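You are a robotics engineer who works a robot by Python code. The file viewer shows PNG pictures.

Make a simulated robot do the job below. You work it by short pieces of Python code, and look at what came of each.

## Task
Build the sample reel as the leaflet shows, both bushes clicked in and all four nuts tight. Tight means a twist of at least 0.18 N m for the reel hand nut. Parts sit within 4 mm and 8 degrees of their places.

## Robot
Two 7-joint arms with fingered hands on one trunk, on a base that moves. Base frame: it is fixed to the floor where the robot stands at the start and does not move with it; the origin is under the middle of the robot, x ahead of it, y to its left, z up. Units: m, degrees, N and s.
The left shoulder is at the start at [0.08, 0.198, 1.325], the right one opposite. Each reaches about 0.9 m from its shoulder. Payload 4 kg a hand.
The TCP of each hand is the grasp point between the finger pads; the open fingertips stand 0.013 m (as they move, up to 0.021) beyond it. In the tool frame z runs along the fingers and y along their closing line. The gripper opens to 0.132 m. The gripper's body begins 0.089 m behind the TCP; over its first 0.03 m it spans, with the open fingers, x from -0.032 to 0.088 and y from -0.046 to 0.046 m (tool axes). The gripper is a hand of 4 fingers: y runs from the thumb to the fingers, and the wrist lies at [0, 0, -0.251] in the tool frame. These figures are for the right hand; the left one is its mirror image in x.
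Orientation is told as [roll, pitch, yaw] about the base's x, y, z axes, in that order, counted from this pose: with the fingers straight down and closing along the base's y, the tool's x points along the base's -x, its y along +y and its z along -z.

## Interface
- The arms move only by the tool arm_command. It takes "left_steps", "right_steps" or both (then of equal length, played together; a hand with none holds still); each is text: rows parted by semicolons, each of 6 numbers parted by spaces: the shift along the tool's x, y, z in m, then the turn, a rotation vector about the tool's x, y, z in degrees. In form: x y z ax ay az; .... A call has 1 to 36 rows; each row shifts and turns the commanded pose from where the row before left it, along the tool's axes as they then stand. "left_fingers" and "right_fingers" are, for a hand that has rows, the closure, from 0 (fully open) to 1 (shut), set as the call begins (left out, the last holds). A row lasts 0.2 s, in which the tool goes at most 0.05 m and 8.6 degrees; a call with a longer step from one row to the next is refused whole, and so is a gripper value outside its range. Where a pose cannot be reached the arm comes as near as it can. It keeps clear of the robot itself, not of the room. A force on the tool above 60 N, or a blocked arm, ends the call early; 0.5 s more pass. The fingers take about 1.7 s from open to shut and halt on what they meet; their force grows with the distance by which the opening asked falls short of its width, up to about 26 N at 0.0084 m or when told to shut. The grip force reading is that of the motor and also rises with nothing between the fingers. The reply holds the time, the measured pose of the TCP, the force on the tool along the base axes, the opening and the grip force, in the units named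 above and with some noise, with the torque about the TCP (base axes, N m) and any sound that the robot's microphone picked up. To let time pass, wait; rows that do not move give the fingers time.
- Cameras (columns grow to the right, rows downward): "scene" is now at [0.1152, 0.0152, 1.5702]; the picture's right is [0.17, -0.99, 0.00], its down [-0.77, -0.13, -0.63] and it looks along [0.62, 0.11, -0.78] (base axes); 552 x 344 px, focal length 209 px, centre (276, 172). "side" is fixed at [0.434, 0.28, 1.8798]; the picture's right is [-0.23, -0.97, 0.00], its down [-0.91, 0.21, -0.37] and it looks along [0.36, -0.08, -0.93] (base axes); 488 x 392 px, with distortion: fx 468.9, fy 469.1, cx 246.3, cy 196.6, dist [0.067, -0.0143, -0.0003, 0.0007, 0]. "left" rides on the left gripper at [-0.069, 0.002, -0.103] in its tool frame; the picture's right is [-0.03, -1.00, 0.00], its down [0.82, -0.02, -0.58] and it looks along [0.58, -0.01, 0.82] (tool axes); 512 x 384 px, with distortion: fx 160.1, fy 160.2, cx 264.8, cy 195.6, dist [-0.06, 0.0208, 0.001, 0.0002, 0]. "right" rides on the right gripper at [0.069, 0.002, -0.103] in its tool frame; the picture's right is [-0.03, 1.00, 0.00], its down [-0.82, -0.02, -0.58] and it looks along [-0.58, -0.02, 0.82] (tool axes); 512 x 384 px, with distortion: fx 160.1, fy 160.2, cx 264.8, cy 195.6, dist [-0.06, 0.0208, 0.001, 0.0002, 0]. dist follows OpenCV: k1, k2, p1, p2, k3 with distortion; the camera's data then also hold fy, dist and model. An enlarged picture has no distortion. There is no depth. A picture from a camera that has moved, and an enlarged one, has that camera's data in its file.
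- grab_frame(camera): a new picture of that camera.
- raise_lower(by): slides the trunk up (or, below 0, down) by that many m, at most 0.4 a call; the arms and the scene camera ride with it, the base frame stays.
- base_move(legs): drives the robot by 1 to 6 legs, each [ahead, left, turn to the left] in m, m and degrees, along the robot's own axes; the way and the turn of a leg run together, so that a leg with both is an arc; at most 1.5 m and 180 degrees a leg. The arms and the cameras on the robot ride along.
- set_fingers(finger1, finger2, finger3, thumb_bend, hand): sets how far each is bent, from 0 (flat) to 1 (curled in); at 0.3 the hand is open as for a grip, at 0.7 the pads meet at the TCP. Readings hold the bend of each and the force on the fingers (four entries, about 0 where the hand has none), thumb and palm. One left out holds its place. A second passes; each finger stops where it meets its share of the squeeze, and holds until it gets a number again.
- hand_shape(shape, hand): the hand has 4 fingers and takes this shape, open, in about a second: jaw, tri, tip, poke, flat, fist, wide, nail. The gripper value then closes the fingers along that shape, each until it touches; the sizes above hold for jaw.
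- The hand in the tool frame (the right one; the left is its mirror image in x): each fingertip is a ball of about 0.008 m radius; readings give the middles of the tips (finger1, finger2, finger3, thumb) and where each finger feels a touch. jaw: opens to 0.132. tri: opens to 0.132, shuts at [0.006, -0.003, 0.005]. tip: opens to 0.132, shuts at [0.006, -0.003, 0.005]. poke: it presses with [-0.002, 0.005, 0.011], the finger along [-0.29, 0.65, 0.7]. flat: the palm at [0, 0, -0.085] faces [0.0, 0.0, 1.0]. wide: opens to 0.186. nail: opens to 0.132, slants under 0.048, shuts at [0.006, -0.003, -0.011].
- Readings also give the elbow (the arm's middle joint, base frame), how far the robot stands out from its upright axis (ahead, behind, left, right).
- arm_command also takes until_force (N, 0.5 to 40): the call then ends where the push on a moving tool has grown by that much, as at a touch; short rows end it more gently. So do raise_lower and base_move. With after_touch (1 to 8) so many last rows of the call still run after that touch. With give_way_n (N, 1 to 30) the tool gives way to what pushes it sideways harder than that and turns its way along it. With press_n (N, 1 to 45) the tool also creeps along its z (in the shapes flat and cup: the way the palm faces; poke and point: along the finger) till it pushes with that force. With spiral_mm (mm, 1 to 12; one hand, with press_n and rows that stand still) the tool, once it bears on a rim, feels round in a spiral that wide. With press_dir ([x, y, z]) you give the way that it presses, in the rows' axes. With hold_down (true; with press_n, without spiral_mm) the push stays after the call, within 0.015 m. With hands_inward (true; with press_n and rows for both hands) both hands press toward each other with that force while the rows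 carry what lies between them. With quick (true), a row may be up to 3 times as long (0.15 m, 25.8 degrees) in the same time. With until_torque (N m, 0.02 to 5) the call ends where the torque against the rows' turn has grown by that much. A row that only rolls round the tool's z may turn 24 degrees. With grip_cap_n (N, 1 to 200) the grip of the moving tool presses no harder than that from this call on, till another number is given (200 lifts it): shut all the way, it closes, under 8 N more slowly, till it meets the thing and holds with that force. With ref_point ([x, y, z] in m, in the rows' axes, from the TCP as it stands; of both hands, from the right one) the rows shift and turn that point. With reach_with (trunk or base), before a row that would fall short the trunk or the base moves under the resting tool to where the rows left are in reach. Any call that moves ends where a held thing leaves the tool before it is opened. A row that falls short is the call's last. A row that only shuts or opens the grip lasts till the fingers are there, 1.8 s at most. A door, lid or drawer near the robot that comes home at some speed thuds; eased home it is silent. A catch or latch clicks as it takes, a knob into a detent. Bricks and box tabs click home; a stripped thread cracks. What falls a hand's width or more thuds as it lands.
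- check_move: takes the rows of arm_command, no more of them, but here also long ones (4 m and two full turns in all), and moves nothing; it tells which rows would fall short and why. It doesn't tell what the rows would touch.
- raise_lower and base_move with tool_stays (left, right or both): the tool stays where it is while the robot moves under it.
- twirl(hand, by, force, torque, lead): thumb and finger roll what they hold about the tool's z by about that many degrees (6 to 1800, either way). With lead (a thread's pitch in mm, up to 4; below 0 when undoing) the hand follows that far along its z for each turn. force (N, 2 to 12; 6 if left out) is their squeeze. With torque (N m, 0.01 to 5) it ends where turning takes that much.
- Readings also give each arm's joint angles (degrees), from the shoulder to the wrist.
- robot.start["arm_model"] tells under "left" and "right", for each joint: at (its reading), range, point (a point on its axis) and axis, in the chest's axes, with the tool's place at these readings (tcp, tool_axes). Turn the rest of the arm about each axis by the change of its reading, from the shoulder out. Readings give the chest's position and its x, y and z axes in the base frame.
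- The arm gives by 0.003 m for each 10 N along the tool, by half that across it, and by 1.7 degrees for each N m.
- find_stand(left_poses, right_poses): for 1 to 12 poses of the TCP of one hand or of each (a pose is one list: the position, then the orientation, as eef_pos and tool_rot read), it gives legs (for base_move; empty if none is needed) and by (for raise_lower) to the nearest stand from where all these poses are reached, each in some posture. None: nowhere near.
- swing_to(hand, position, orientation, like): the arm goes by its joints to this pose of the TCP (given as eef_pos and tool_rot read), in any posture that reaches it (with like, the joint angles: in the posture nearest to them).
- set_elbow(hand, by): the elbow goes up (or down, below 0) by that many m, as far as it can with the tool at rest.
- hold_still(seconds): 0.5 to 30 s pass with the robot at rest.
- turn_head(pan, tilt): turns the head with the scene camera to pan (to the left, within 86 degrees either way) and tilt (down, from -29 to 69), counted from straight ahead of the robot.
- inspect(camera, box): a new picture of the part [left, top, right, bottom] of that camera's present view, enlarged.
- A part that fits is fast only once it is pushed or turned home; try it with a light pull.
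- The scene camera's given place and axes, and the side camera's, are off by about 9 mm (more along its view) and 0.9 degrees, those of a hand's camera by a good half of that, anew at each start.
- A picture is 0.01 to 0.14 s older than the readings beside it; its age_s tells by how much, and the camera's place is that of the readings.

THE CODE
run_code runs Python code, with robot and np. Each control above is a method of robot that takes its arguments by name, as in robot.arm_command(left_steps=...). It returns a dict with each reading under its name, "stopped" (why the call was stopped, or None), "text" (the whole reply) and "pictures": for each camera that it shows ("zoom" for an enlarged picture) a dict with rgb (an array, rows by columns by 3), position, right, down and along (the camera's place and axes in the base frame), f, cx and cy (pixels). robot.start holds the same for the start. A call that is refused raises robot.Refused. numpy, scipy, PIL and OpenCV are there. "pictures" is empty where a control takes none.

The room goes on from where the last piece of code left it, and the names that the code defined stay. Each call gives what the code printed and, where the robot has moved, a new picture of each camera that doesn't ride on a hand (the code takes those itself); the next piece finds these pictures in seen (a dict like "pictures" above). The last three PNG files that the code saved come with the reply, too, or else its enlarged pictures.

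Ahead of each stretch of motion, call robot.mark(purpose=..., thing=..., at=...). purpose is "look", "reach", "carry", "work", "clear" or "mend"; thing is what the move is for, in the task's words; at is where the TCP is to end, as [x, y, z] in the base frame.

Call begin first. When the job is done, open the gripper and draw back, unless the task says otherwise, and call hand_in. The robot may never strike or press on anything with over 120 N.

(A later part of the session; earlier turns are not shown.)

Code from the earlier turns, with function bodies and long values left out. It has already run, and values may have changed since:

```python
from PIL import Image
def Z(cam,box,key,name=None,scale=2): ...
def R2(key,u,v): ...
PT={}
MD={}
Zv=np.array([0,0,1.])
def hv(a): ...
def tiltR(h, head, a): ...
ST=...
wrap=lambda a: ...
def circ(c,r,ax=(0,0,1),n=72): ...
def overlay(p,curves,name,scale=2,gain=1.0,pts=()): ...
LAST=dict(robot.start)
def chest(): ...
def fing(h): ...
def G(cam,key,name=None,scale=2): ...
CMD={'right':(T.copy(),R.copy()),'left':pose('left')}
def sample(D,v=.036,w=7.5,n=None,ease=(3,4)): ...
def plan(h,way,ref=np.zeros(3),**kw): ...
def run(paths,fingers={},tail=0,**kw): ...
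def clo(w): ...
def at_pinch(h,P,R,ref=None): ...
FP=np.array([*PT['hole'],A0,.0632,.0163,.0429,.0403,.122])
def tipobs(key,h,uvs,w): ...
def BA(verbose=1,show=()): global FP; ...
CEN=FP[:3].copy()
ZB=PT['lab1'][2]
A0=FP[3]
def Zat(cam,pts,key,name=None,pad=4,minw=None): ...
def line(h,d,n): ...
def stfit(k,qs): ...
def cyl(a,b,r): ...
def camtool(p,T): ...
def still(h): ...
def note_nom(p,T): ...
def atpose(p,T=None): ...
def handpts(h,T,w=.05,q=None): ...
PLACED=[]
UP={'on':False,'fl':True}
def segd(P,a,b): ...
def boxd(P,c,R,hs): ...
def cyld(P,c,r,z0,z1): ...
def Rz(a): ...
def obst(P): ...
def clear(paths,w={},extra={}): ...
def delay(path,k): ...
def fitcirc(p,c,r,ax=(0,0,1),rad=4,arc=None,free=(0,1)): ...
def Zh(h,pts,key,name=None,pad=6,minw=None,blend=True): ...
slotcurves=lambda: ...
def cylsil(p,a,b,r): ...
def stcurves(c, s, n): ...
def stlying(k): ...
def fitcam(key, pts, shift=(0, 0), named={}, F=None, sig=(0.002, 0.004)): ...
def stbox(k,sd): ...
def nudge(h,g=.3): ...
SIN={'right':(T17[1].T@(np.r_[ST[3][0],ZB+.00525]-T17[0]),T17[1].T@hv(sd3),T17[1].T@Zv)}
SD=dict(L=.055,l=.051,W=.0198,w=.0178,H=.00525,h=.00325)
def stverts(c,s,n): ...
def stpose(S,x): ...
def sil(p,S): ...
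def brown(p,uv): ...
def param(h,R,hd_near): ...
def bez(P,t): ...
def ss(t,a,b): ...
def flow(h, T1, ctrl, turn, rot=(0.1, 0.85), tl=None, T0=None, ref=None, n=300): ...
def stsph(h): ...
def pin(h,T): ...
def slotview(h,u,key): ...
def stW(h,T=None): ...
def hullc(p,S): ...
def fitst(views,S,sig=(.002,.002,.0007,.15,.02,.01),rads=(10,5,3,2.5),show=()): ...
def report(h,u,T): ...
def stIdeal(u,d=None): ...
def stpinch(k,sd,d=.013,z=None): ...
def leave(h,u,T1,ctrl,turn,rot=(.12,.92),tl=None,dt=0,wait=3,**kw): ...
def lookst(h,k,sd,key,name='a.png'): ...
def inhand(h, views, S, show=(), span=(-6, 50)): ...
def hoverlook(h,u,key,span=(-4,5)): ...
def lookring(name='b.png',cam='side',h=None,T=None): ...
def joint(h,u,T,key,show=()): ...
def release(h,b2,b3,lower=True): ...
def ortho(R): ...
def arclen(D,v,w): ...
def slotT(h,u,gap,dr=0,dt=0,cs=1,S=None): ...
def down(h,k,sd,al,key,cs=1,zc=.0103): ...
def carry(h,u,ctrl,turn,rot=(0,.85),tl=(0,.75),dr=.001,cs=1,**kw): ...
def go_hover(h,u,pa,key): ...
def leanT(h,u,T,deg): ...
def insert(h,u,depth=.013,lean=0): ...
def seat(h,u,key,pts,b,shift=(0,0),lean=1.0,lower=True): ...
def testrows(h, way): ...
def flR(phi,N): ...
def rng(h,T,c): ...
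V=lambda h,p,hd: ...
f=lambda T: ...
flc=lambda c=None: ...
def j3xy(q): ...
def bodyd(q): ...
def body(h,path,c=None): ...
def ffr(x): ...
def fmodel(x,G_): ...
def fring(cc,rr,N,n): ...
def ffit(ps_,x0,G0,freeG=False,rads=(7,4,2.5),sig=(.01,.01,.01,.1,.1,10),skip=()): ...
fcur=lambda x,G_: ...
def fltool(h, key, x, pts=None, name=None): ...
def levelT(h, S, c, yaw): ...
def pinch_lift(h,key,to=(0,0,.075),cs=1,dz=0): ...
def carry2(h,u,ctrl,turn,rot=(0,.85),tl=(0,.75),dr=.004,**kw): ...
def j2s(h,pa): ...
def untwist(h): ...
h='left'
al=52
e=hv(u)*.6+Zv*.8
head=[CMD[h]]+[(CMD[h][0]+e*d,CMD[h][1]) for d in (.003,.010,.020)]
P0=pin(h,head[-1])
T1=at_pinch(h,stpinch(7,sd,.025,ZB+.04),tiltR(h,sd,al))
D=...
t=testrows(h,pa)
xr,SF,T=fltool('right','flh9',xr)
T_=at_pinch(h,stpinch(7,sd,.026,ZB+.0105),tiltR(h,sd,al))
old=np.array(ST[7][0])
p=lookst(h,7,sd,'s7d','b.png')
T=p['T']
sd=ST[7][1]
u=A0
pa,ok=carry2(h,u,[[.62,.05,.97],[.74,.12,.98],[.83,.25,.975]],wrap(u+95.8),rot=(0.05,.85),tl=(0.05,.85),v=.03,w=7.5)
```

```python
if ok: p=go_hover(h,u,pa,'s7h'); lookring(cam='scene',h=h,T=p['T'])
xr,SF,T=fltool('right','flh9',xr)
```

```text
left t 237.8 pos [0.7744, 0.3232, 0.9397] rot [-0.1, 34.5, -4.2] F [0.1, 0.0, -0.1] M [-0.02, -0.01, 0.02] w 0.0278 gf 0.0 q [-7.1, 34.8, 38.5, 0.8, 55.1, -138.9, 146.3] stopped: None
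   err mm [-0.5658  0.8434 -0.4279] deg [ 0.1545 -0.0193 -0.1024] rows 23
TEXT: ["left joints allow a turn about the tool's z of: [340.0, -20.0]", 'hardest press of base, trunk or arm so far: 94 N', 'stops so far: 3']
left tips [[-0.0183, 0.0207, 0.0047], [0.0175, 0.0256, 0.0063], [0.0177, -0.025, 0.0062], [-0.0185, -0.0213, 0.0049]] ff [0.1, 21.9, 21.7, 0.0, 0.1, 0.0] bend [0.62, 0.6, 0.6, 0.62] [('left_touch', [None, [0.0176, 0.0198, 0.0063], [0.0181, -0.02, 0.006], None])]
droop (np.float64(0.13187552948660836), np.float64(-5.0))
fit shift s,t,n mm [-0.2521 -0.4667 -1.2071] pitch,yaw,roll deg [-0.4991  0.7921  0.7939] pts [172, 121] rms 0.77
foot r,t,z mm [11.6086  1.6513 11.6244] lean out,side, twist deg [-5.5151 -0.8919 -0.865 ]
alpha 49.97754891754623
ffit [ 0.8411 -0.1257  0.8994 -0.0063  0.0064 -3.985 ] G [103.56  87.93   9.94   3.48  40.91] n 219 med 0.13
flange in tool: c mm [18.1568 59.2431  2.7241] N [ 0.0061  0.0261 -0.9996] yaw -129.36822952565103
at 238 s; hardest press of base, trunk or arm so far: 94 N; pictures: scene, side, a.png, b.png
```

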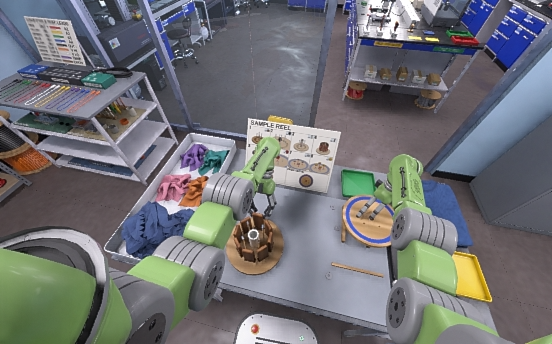

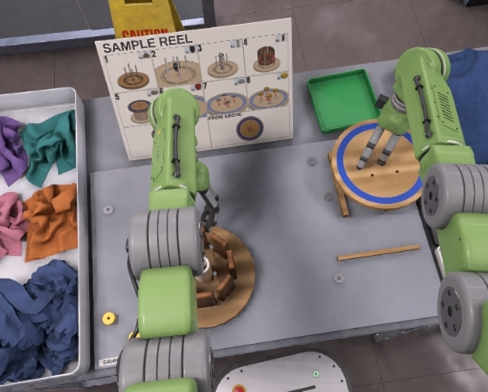

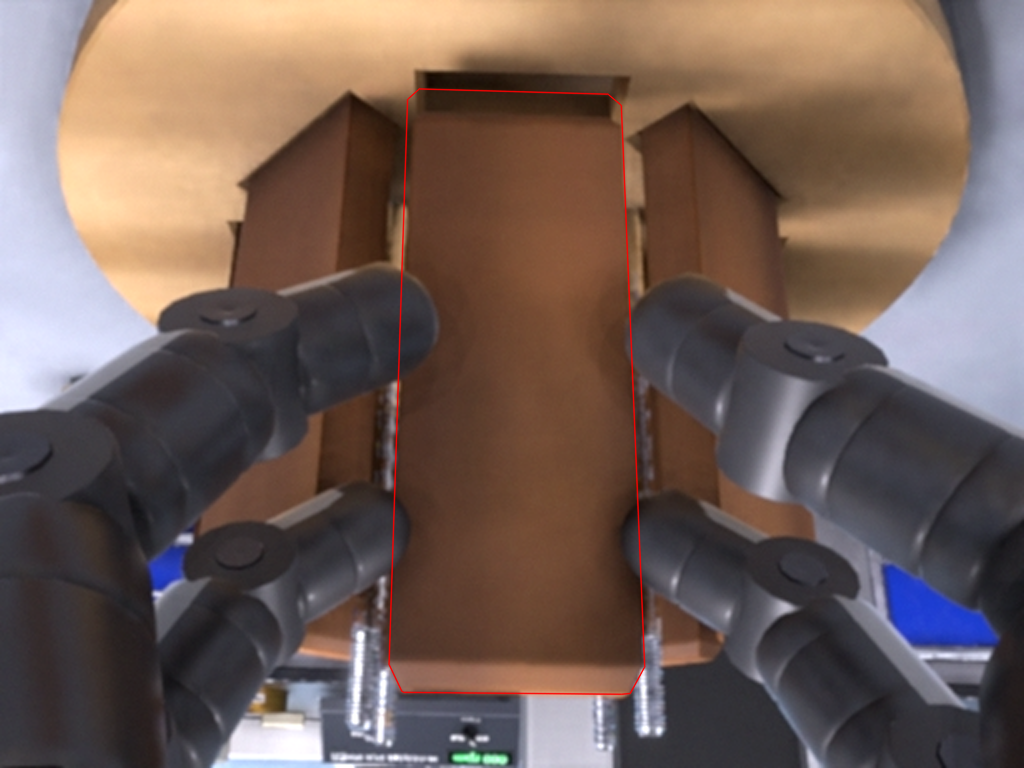

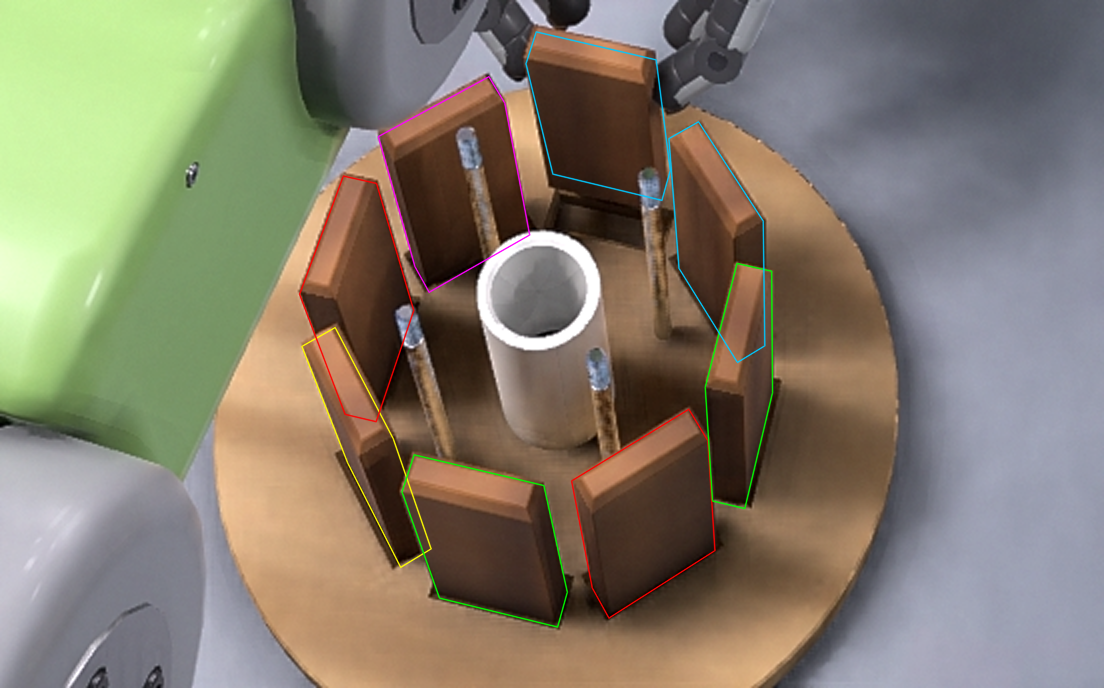

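```python
SIN[h]=stpose(SIN[h],np.array([0,0,0,np.radians(4.3),0,0])); untwist(h)
pts=[(415,70),(631,77),(350,91),(237,184),(692,101),(786,199),(228,221),(789,238)]
q=fitcam('s7h',pts,(0,0)); T=(q['T'][0],ortho(q['T'][1])); report(h,u,T)
p_=atpose(slotview(h,u,'s7hj'),T); c_=CEN+FP[4]*hv(u); ps=Zat('scene',[c_+[a,b,z] for a in(-.03,.03) for b in(-.03,.03) for z in(0,.12)],'s7hs')
S=fitst([p_,ps],stW(h,T),sig=(.004,.003,.004,.1,.03,.02),rads=(5,4,3,2.5),show=['c.png','b.png'])
SIN[h]=(T[1].T@(S[0]-T[0]),T[1].T@S[1],T[1].T@S[2]); CMD[h]=T; report(h,u,T); print(SIN[h])
print(testrows(h,[CMD[h],leanT(h,u,slotT(h,u,.003),.7),leanT(h,u,slotT(h,u,-.013),.7)]),rng(h,leanT(h,u,slotT(h,u,-.013),.7),chest()))
```

```text
s7h [('k00', 4), ('k01', 3), ('k11', 5), ('k10', 3), ('k70', 3), ('k71', 2), ('k21', 4), ('k60', 2)]
  tool shift [0.8231 0.6571 0.2532]
  cam shift mm [0.8457 0.6321 0.1969] deg [ 0.0157  0.0282 -0.0062] rms px 0.785856309412208
foot r,t,z mm [ 5.0621  2.4852 11.7624] lean out,side, twist deg [-1.1948 -0.9678 -0.2036]
fit shift s,t,n mm [0.2527 0.4145 1.4229] pitch,yaw,roll deg [ 0.1761 -0.9308 -0.2197] pts [215, 68] rms 0.64
foot r,t,z mm [ 6.1906  1.3082 11.5389] lean out,side, twist deg [-1.0174 -0.0374  0.0176]
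(array([ 0.0045, -0.0005,  0.0335]), array([-0.5812,  0.0027,  0.8137]), array([-0.8137,  0.0039, -0.5812]))
every row is in reach j1=-7 j2[38,56] m30 d0.631
at 238 s; hardest press of base, trunk or arm so far: 94 N; pictures: scene, side, c.png, b.png
```

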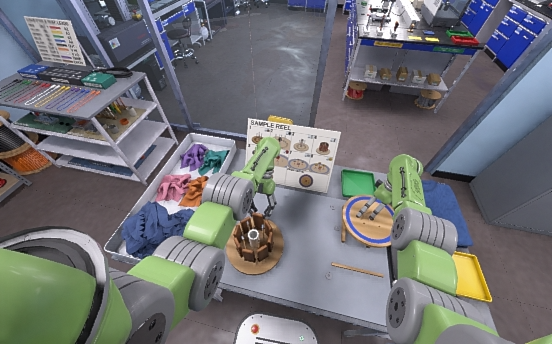

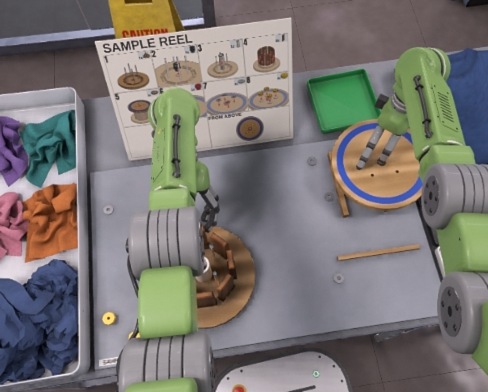

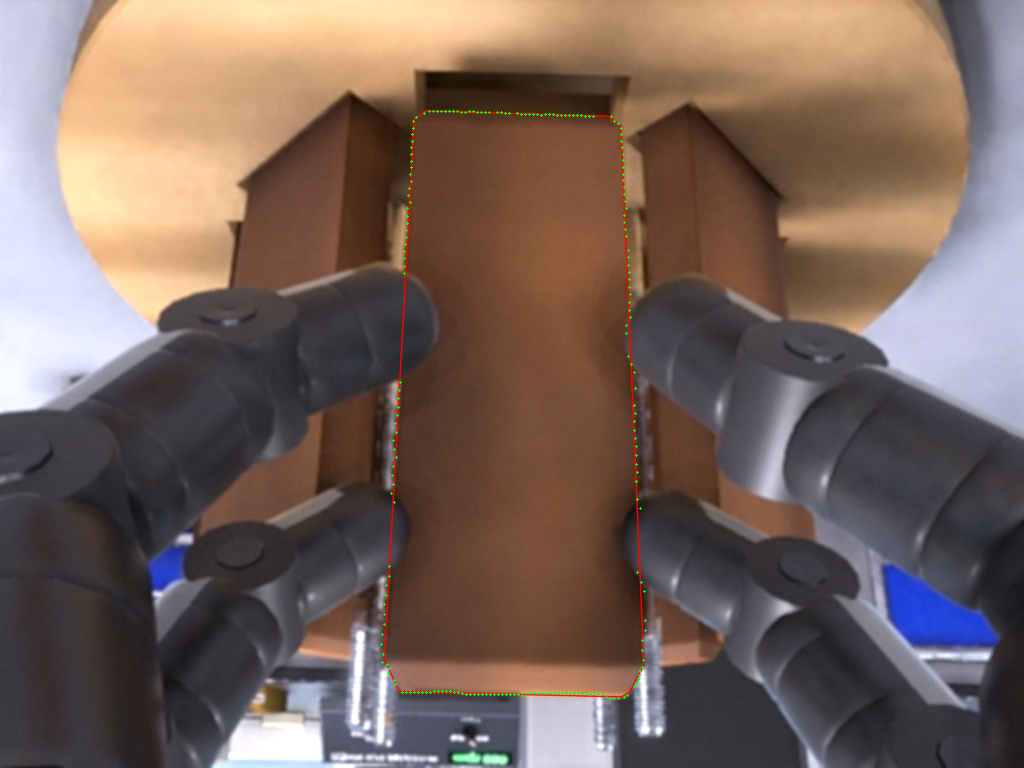

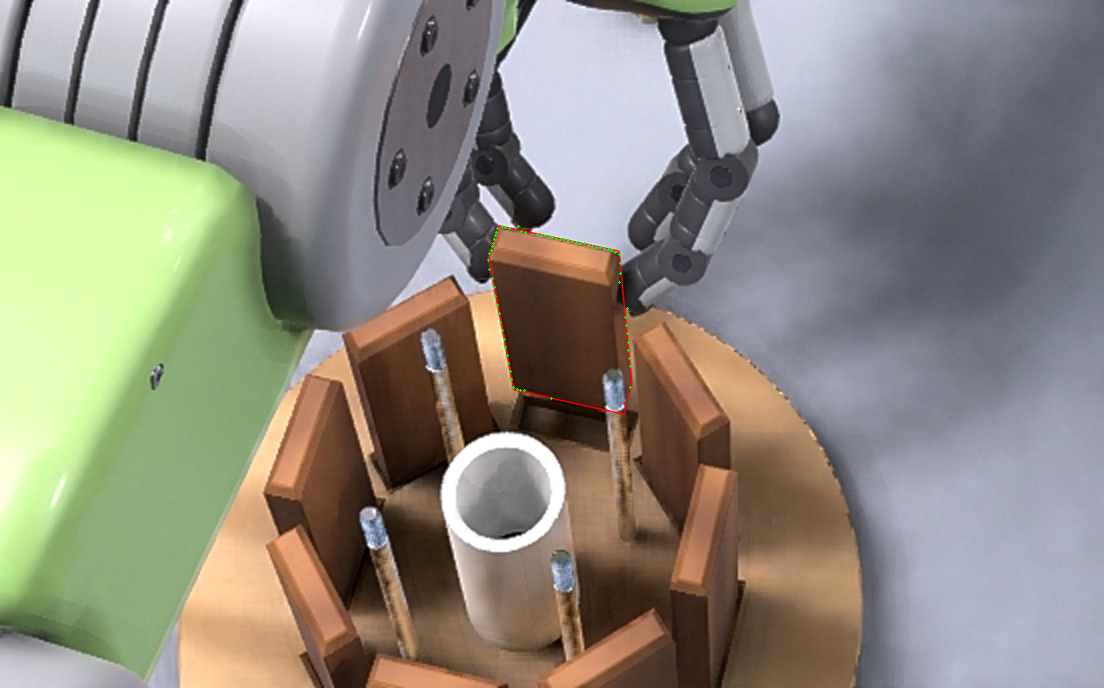

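```python
z=insert(h,u,lean=.3); print(z,chest())
if z<-.008: PLACED.append(u); release(h,.586,.586)
lookring(cam='scene',h=None if z<-.008 else h)
xr,SF,T=fltool('right','flh9',xr)
```

```text
left t 240.2 pos [0.7712, 0.3218, 0.9173] rot [-0.4, 35.8, -4.4] F [0.4, -0.3, 1.0] M [0.01, -0.01, 0.05] w 0.0279 gf 0.0 q [-7.2, 38.4, 28.7, 5.0, 54.4, -137.5, 145.3] stopped: stopped in row 8 (left hand): the force on the tool changed by as much as was asked; the commanded pose now lies on the row's line, as far along as the tool got
   err mm [ 0.319  -0.8429  2.5699] deg [-0.1695 -0.0236 -0.0466] rows 8
TEXT: ["left joints allow a turn about the tool's z of: [340.0, -20.0]", 'hardest press of base, trunk or arm so far: 94 N', 'stops so far: 3', "stopped in row 8 (left hand): the force on the tool changed by as much as was asked; the commanded pose now lies on the row's line, as far along as the tool got"]
left tips [[-0.0183, 0.0207, 0.0047], [0.0179, 0.0236, 0.0056], [0.0177, -0.025, 0.0062], [-0.0185, -0.0213, 0.0049]] ff [0.0, 22.8, 23.2, 0.1, 0.1, 0.1] bend [0.62, 0.6, 0.6, 0.62] [('left_touch', [None, [0.018, 0.0205, 0.0054], [0.019, -0.0195, 0.0057], None])]
foot r,t,z mm [ -0.       0.     -10.3402] lean out,side, twist deg [0.3 0.  0. ]
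-0.010340161224903 [ 0.2916  0.1858  1.4158 -0.1   ]
left t 241.2 pos [0.7705, 0.3227, 0.9168] rot [-0.4, 35.8, -4.4] F [0.4, -0.4, -0.2] M [-0.01, 0.01, 0.0] w 0.0265 gf 0.3 q [-7.1, 37.9, 29.2, 4.9, 54.5, -137.6, 145.3] stopped: None
left tips [[-0.0183, 0.0207, 0.0047], [0.018, 0.0287, 0.0066], [0.0181, -0.0272, 0.0058], [-0.0185, -0.0213, 0.0049]] ff [0.1, 0.0, 0.1, 0.1, 0.0, 0.1] bend [0.62, 0.57, 0.58, 0.62] [('left_touch', [None, [0.018, 0.0205, 0.0054], [0.019, -0.0195, 0.0057], None])]
ffit [ 0.8411 -0.1256  0.8994 -0.0067  0.0063 -3.9966] G [103.56  87.93   9.94   3.48  40.91] n 221 med 0.12
flange in tool: c mm [18.1306 59.2467  2.7507] N [ 0.0064  0.0263 -0.9996] yaw -129.35909863409034
at 241 s; hardest press of base, trunk or arm so far: 94 N; pictures: scene, side, a.png, b.png
```

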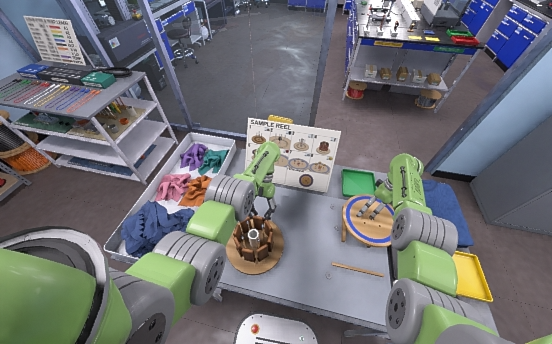

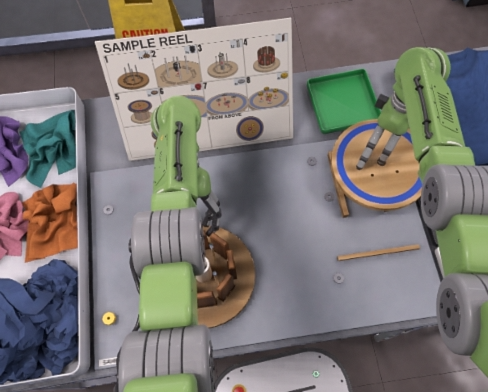

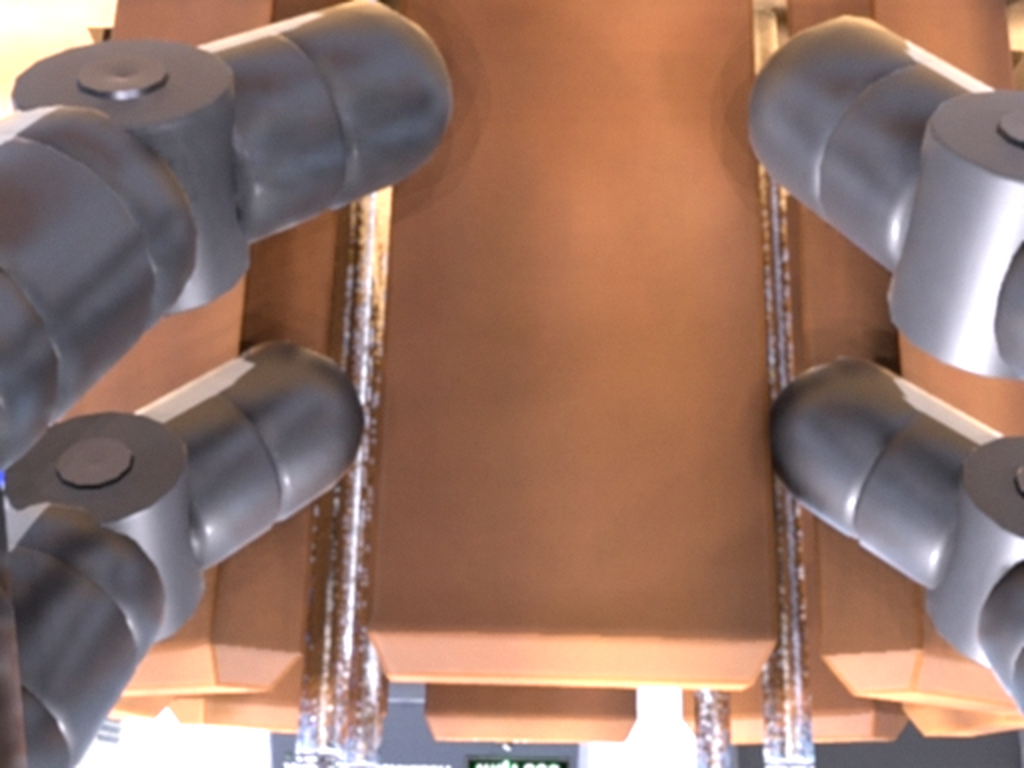

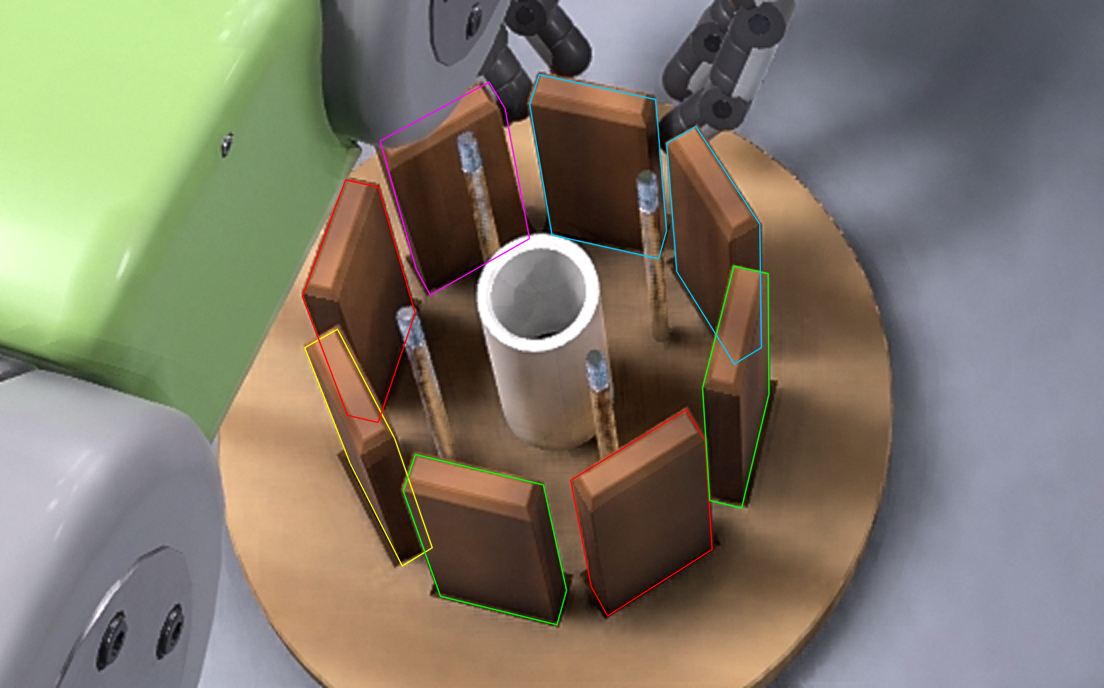

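```python
p=G('left','lfull'); im=np.clip(p['rgb']*1.3,0,255).astype(np.uint8)[::-1,::-1]; Image.fromarray(im).resize((1024,768)).save('a.png')
p=Z('left',[150,255,380,384],'lbody'); im=np.clip(p['rgb']*1.2,0,255).astype(np.uint8); Image.fromarray(im).resize((im.shape[1]*2,im.shape[0]*2)).save('b.png'); print(im.shape)
```

```text
(384, 512, 3)
at 241 s; hardest press of base, trunk or arm so far: 94 N; pictures: a.png, b.png
```

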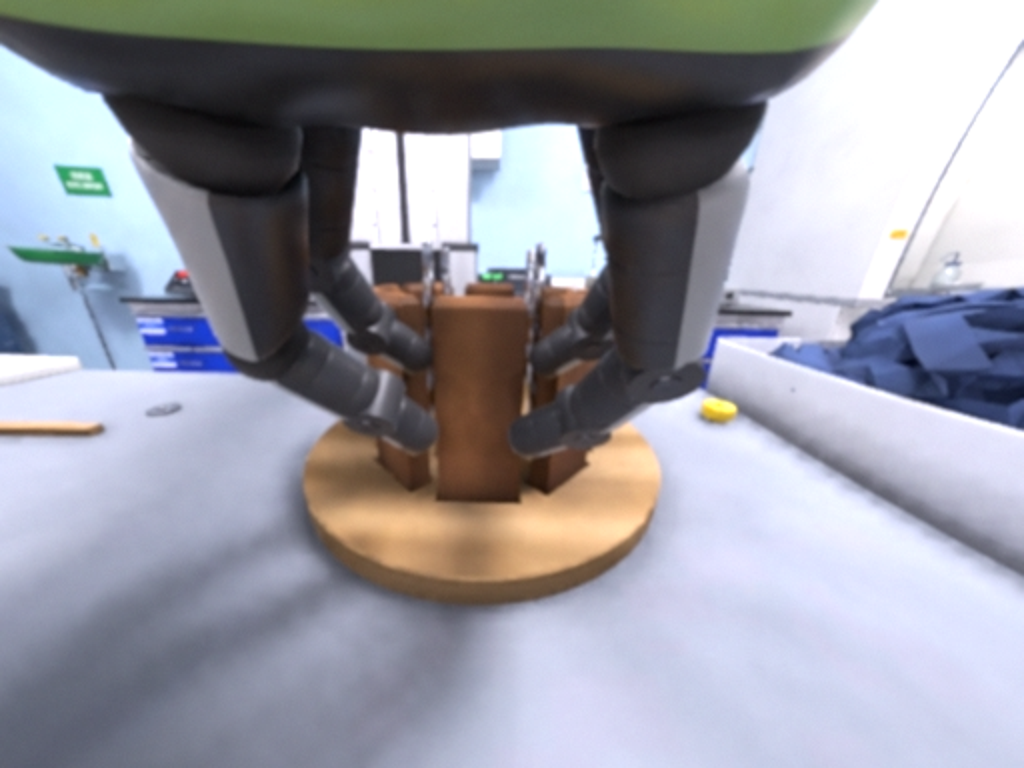

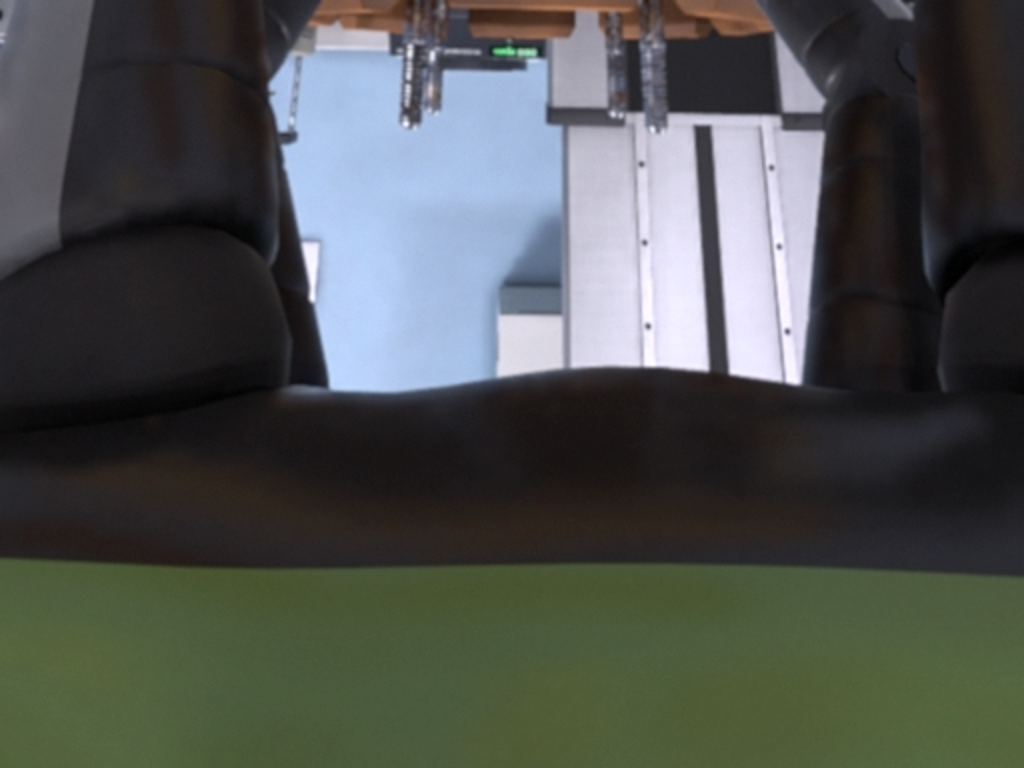

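```python
bx,by,bh=LAST['robot x, y, heading']; print(bx,by,chest())
o,d=R2('lbody',711,250); X=o+d*(by-o[1])/d[1]; print('centre',X-[bx,by,0])
for uv in ((565,250),(548,115)):
    o,d=R2('lbody',*uv); Y=o+d*(X[0]-o[0])/d[0]; print(Y-[bx,by,0])
def housing(q,rad=.065,hl=.06):
    a=np.radians(q[0]); c=j3xy(q); e=np.array([np.cos(a),np.sin(a)]); t=np.array([-e[1],e[0]])
    return np.array([c+e*i*rad+t*j*hl for i in np.linspace(-1,1,9) for j in np.linspace(-1,1,9)])
def cold(q,xf,hw): P_=housing(q); return np.min(np.maximum(P_[:,0]-xf,P_[:,1]-hw))
for q_ in ([20.6,-44],[19,-40.7],[21,-42.2],[38,-34.5],[69.5,-46.8],[17,-32],[12.3,-30.7],[-34.7,-64.7],[-5,-55],[-14,-55],[0,-40],[24,-30]):
    print(q_,np.round(j3xy(q_),3),[round(cold(q_,xf,hw)*1e3) for xf,hw in ((-.09,.135),(-.10,.135),(-.11,.15))])
```

```text
0.2812 0.188 [ 0.2913  0.1857  1.4158 -0.1   ]
centre [-0.0624  0.      1.0984]
[-0.0624  0.1229  1.1018]
[-0.0624  0.1373  0.9954]
[20.6, -44] [-0.031  0.156] [-2, 8, 11]
[19, -40.7] [-0.026  0.161] [5, 13, 18]
[21, -42.2] [-0.027  0.157] [2, 12, 11]
[38, -34.5] [0.003 0.138] [11, 15, 25]
[69.5, -46.8] [0.035 0.082] [46, 56, 66]
[17, -32] [-0.007  0.171] [21, 31, 32]
[12.3, -30.7] [-0.006  0.179] [24, 31, 37]
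[-34.7, -64.7] [-0.047  0.283] [62, 71, 66]
[-5, -55] [-0.059  0.209] [16, 17, 3]
[-14, -55] [-0.056  0.23 ] [36, 37, 26]
[0, -40] [-0.03   0.197] [2, 5, 15]
[24, -30] [0.001 0.163] [26, 30, 34]
at 241 s; hardest press of base, trunk or arm so far: 94 N; pictures: none, as the robot has not moved
```

```python
def bodyd(q): return cold(q,-.09,.135)
h='left'; nudge(h,.5)
T1=(np.array([.795,.49,.895]),tiltR(h,22,-25)); print(rng(h,T1,chest()))
e=hv(u)*.45+Zv*.9
head=[CMD[h]]+[(CMD[h][0]+e*d,CMD[h][1]) for d in (.003,.010,.021)]
P0=pin(h,head[-1])
D=flow(h,T1,[P0+e*.05+[.01,0,0],np.array([.81,.40,.98]),np.array([.80,.49,.95])],26,rot=(.15,.95),tl=(0,.6),T0=head[-1])
pa=head+sample(D,v=.03,w=7,ease=(1.5,4))[1:]
clear({h:pa},{h:.04}); body(h,pa); t=testrows(h,pa); print(t); print([round(np.linalg.norm(T_[0]-.2514*T_[1][:,2]-chest()[:3]-MD[h]['pt'][1]),3) for T_ in pa])
```

```text
j1=16 j2[32,46] m35 d0.618
left wrist range [  48. -144.  141.] [  58. -127.  149.] end [  16.   32.   33.   12.   48. -127.  141.]
clear mm {('l', 'board'): (42, 14, 14), ('l', 'rods'): (29, 0, 7), ('l', 'base'): (45, 0, 14), ('l', 'bin'): (28, 14, 16), ('l', 'staves'): (-1, 0, 7)} rows 14
left upper arm margin mm: likely [198. 198. 204. 204. 211. 203. 200. 196. 185. 181. 178. 175. 174. 174. 174.] worst [194. 198. 194. 198. 201. 200. 196. 189. 181. 178. 178. 175. 174. 174. 174.]
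every row is in reach
[np.float64(0.626), np.float64(0.626), np.float64(0.626), np.float64(0.626), np.float64(0.626), np.float64(0.621), np.float64(0.613), np.float64(0.606), np.float64(0.603), np.float64(0.605), np.float64(0.61), np.float64(0.614), np.float64(0.617), np.float64(0.618), np.float64(0.618)]
at 241 s; hardest press of base, trunk or arm so far: 94 N; pictures: scene, side
```

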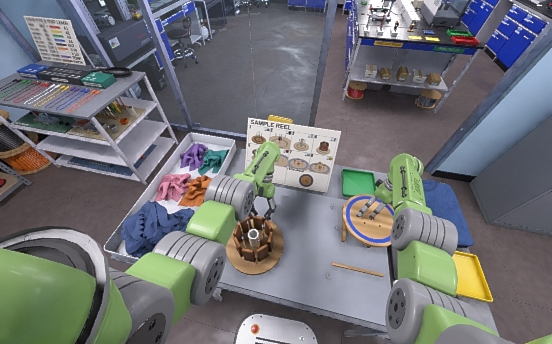

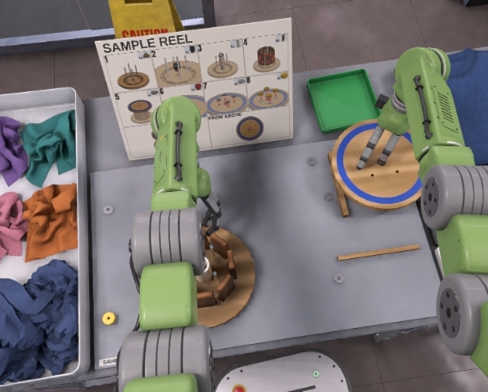

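```python
robot.mark(purpose='clear',thing='stave',at=pa[-1][0].tolist())
r=run({h:pa}); nudge(h); lookring('a.png')
RT={n:PT[n+'t'] for n in 'ABCD'}; print(RT)
ps=Zat('side',circ(CEN+[0,0,.124],.05,n=8),'rods_s'); overlay(ps,[circ(v,.0025) for v in RT.values()],'b.png',gain=1.1)
pl=Zh('left',np.vstack([circ(CEN+[0,0,.14],.07,n=8),circ(CEN+[0,0,.09],.07,n=8)]),'rods_l'); overlay(pl,[circ(v,.003) for v in RT.values()],'c.png',gain=1.1)
xr,SF,T=fltool('right','flh9',xr)
```

```text
left t 245.1 pos [0.7935, 0.4893, 0.8955] rot [-0.1, 25.0, 22.1] F [-0.4, 0.5, -0.2] M [0.0, 0.02, -0.01] w 0.0265 gf 0.0 q [15.8, 30.4, 30.0, 18.9, 50.8, -131.2, 144.3] stopped: None
   err mm [-1.5 -0.7  0.5] deg [-0.084  -0.034   0.1423] rows 14
TEXT: ["left joints allow a turn about the tool's z of: [320.0, -30.0]", 'heard: thud', 'hardest press of base, trunk or arm so far: 94 N', 'stops so far: 3']
{'A': array([0.7144, 0.355 , 0.972 ]), 'B': array([0.7105, 0.2973, 0.972 ]), 'C': array([0.6528, 0.3013, 0.972 ]), 'D': array([0.6567, 0.359 , 0.972 ])}
ffit [ 0.8413 -0.1245  0.8995 -0.0076  0.007  -3.9981] G [103.56  87.93   9.94   3.48  40.91] n 221 med 0.13
flange in tool: c mm [18.1699 59.2138  2.8239] N [ 0.0065  0.0272 -0.9996] yaw -129.36250719805915
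at 245 s; hardest press of base, trunk or arm so far: 94 N; pictures: scene, side, a.png, b.png, c.png
```

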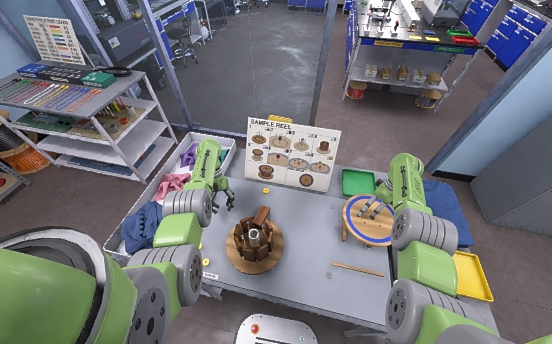

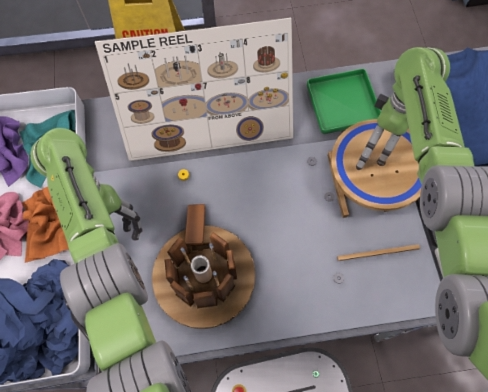

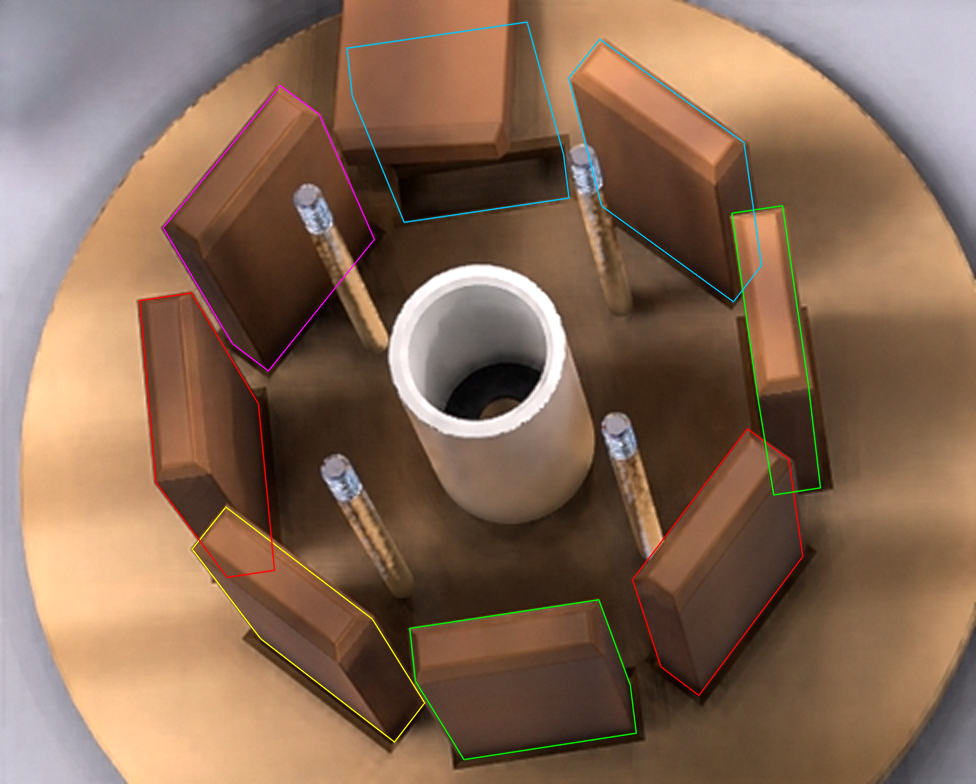

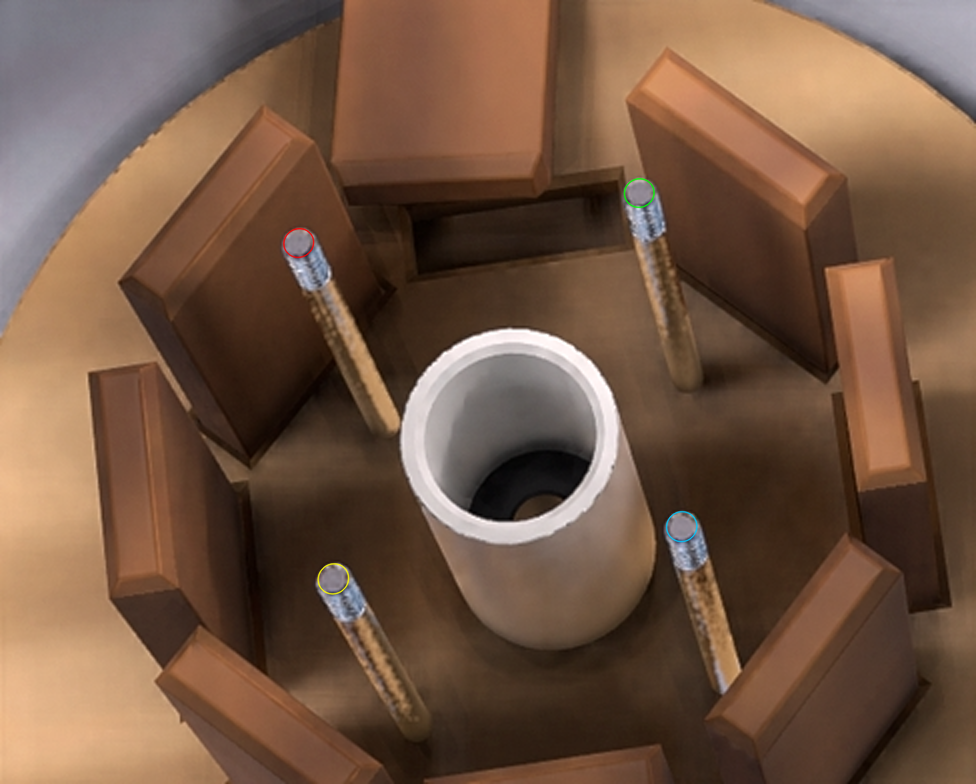

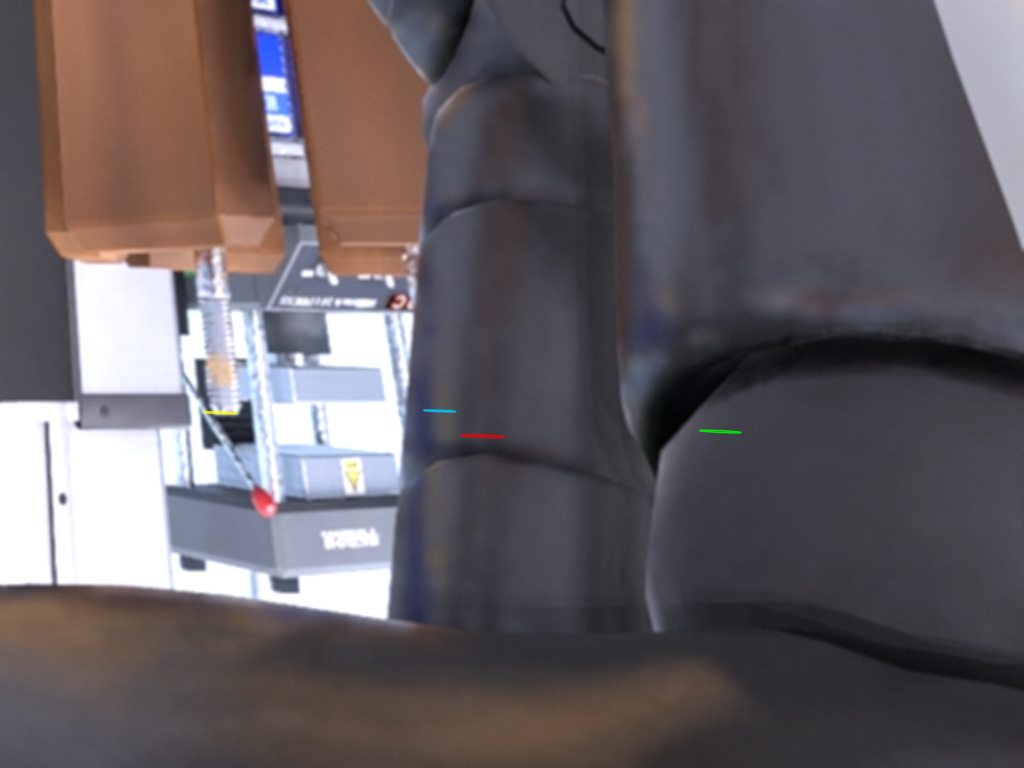

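```python
PLACED.pop(); print(np.round(PLACED))
box=np.array([[x,y,.85] for x in(.73,.88) for y in(.28,.39)])
ps=Zat('side',box,'fs','a.png'); pc=Zat('scene',box,'fc_','b.png'); pl=Zh('left',box,'fl_','c.png')
```

```text
[221. 266. 311. 131.  41.  86. 176.]
at 245 s; hardest press of base, trunk or arm so far: 94 N; pictures: a.png, b.png, c.png
```

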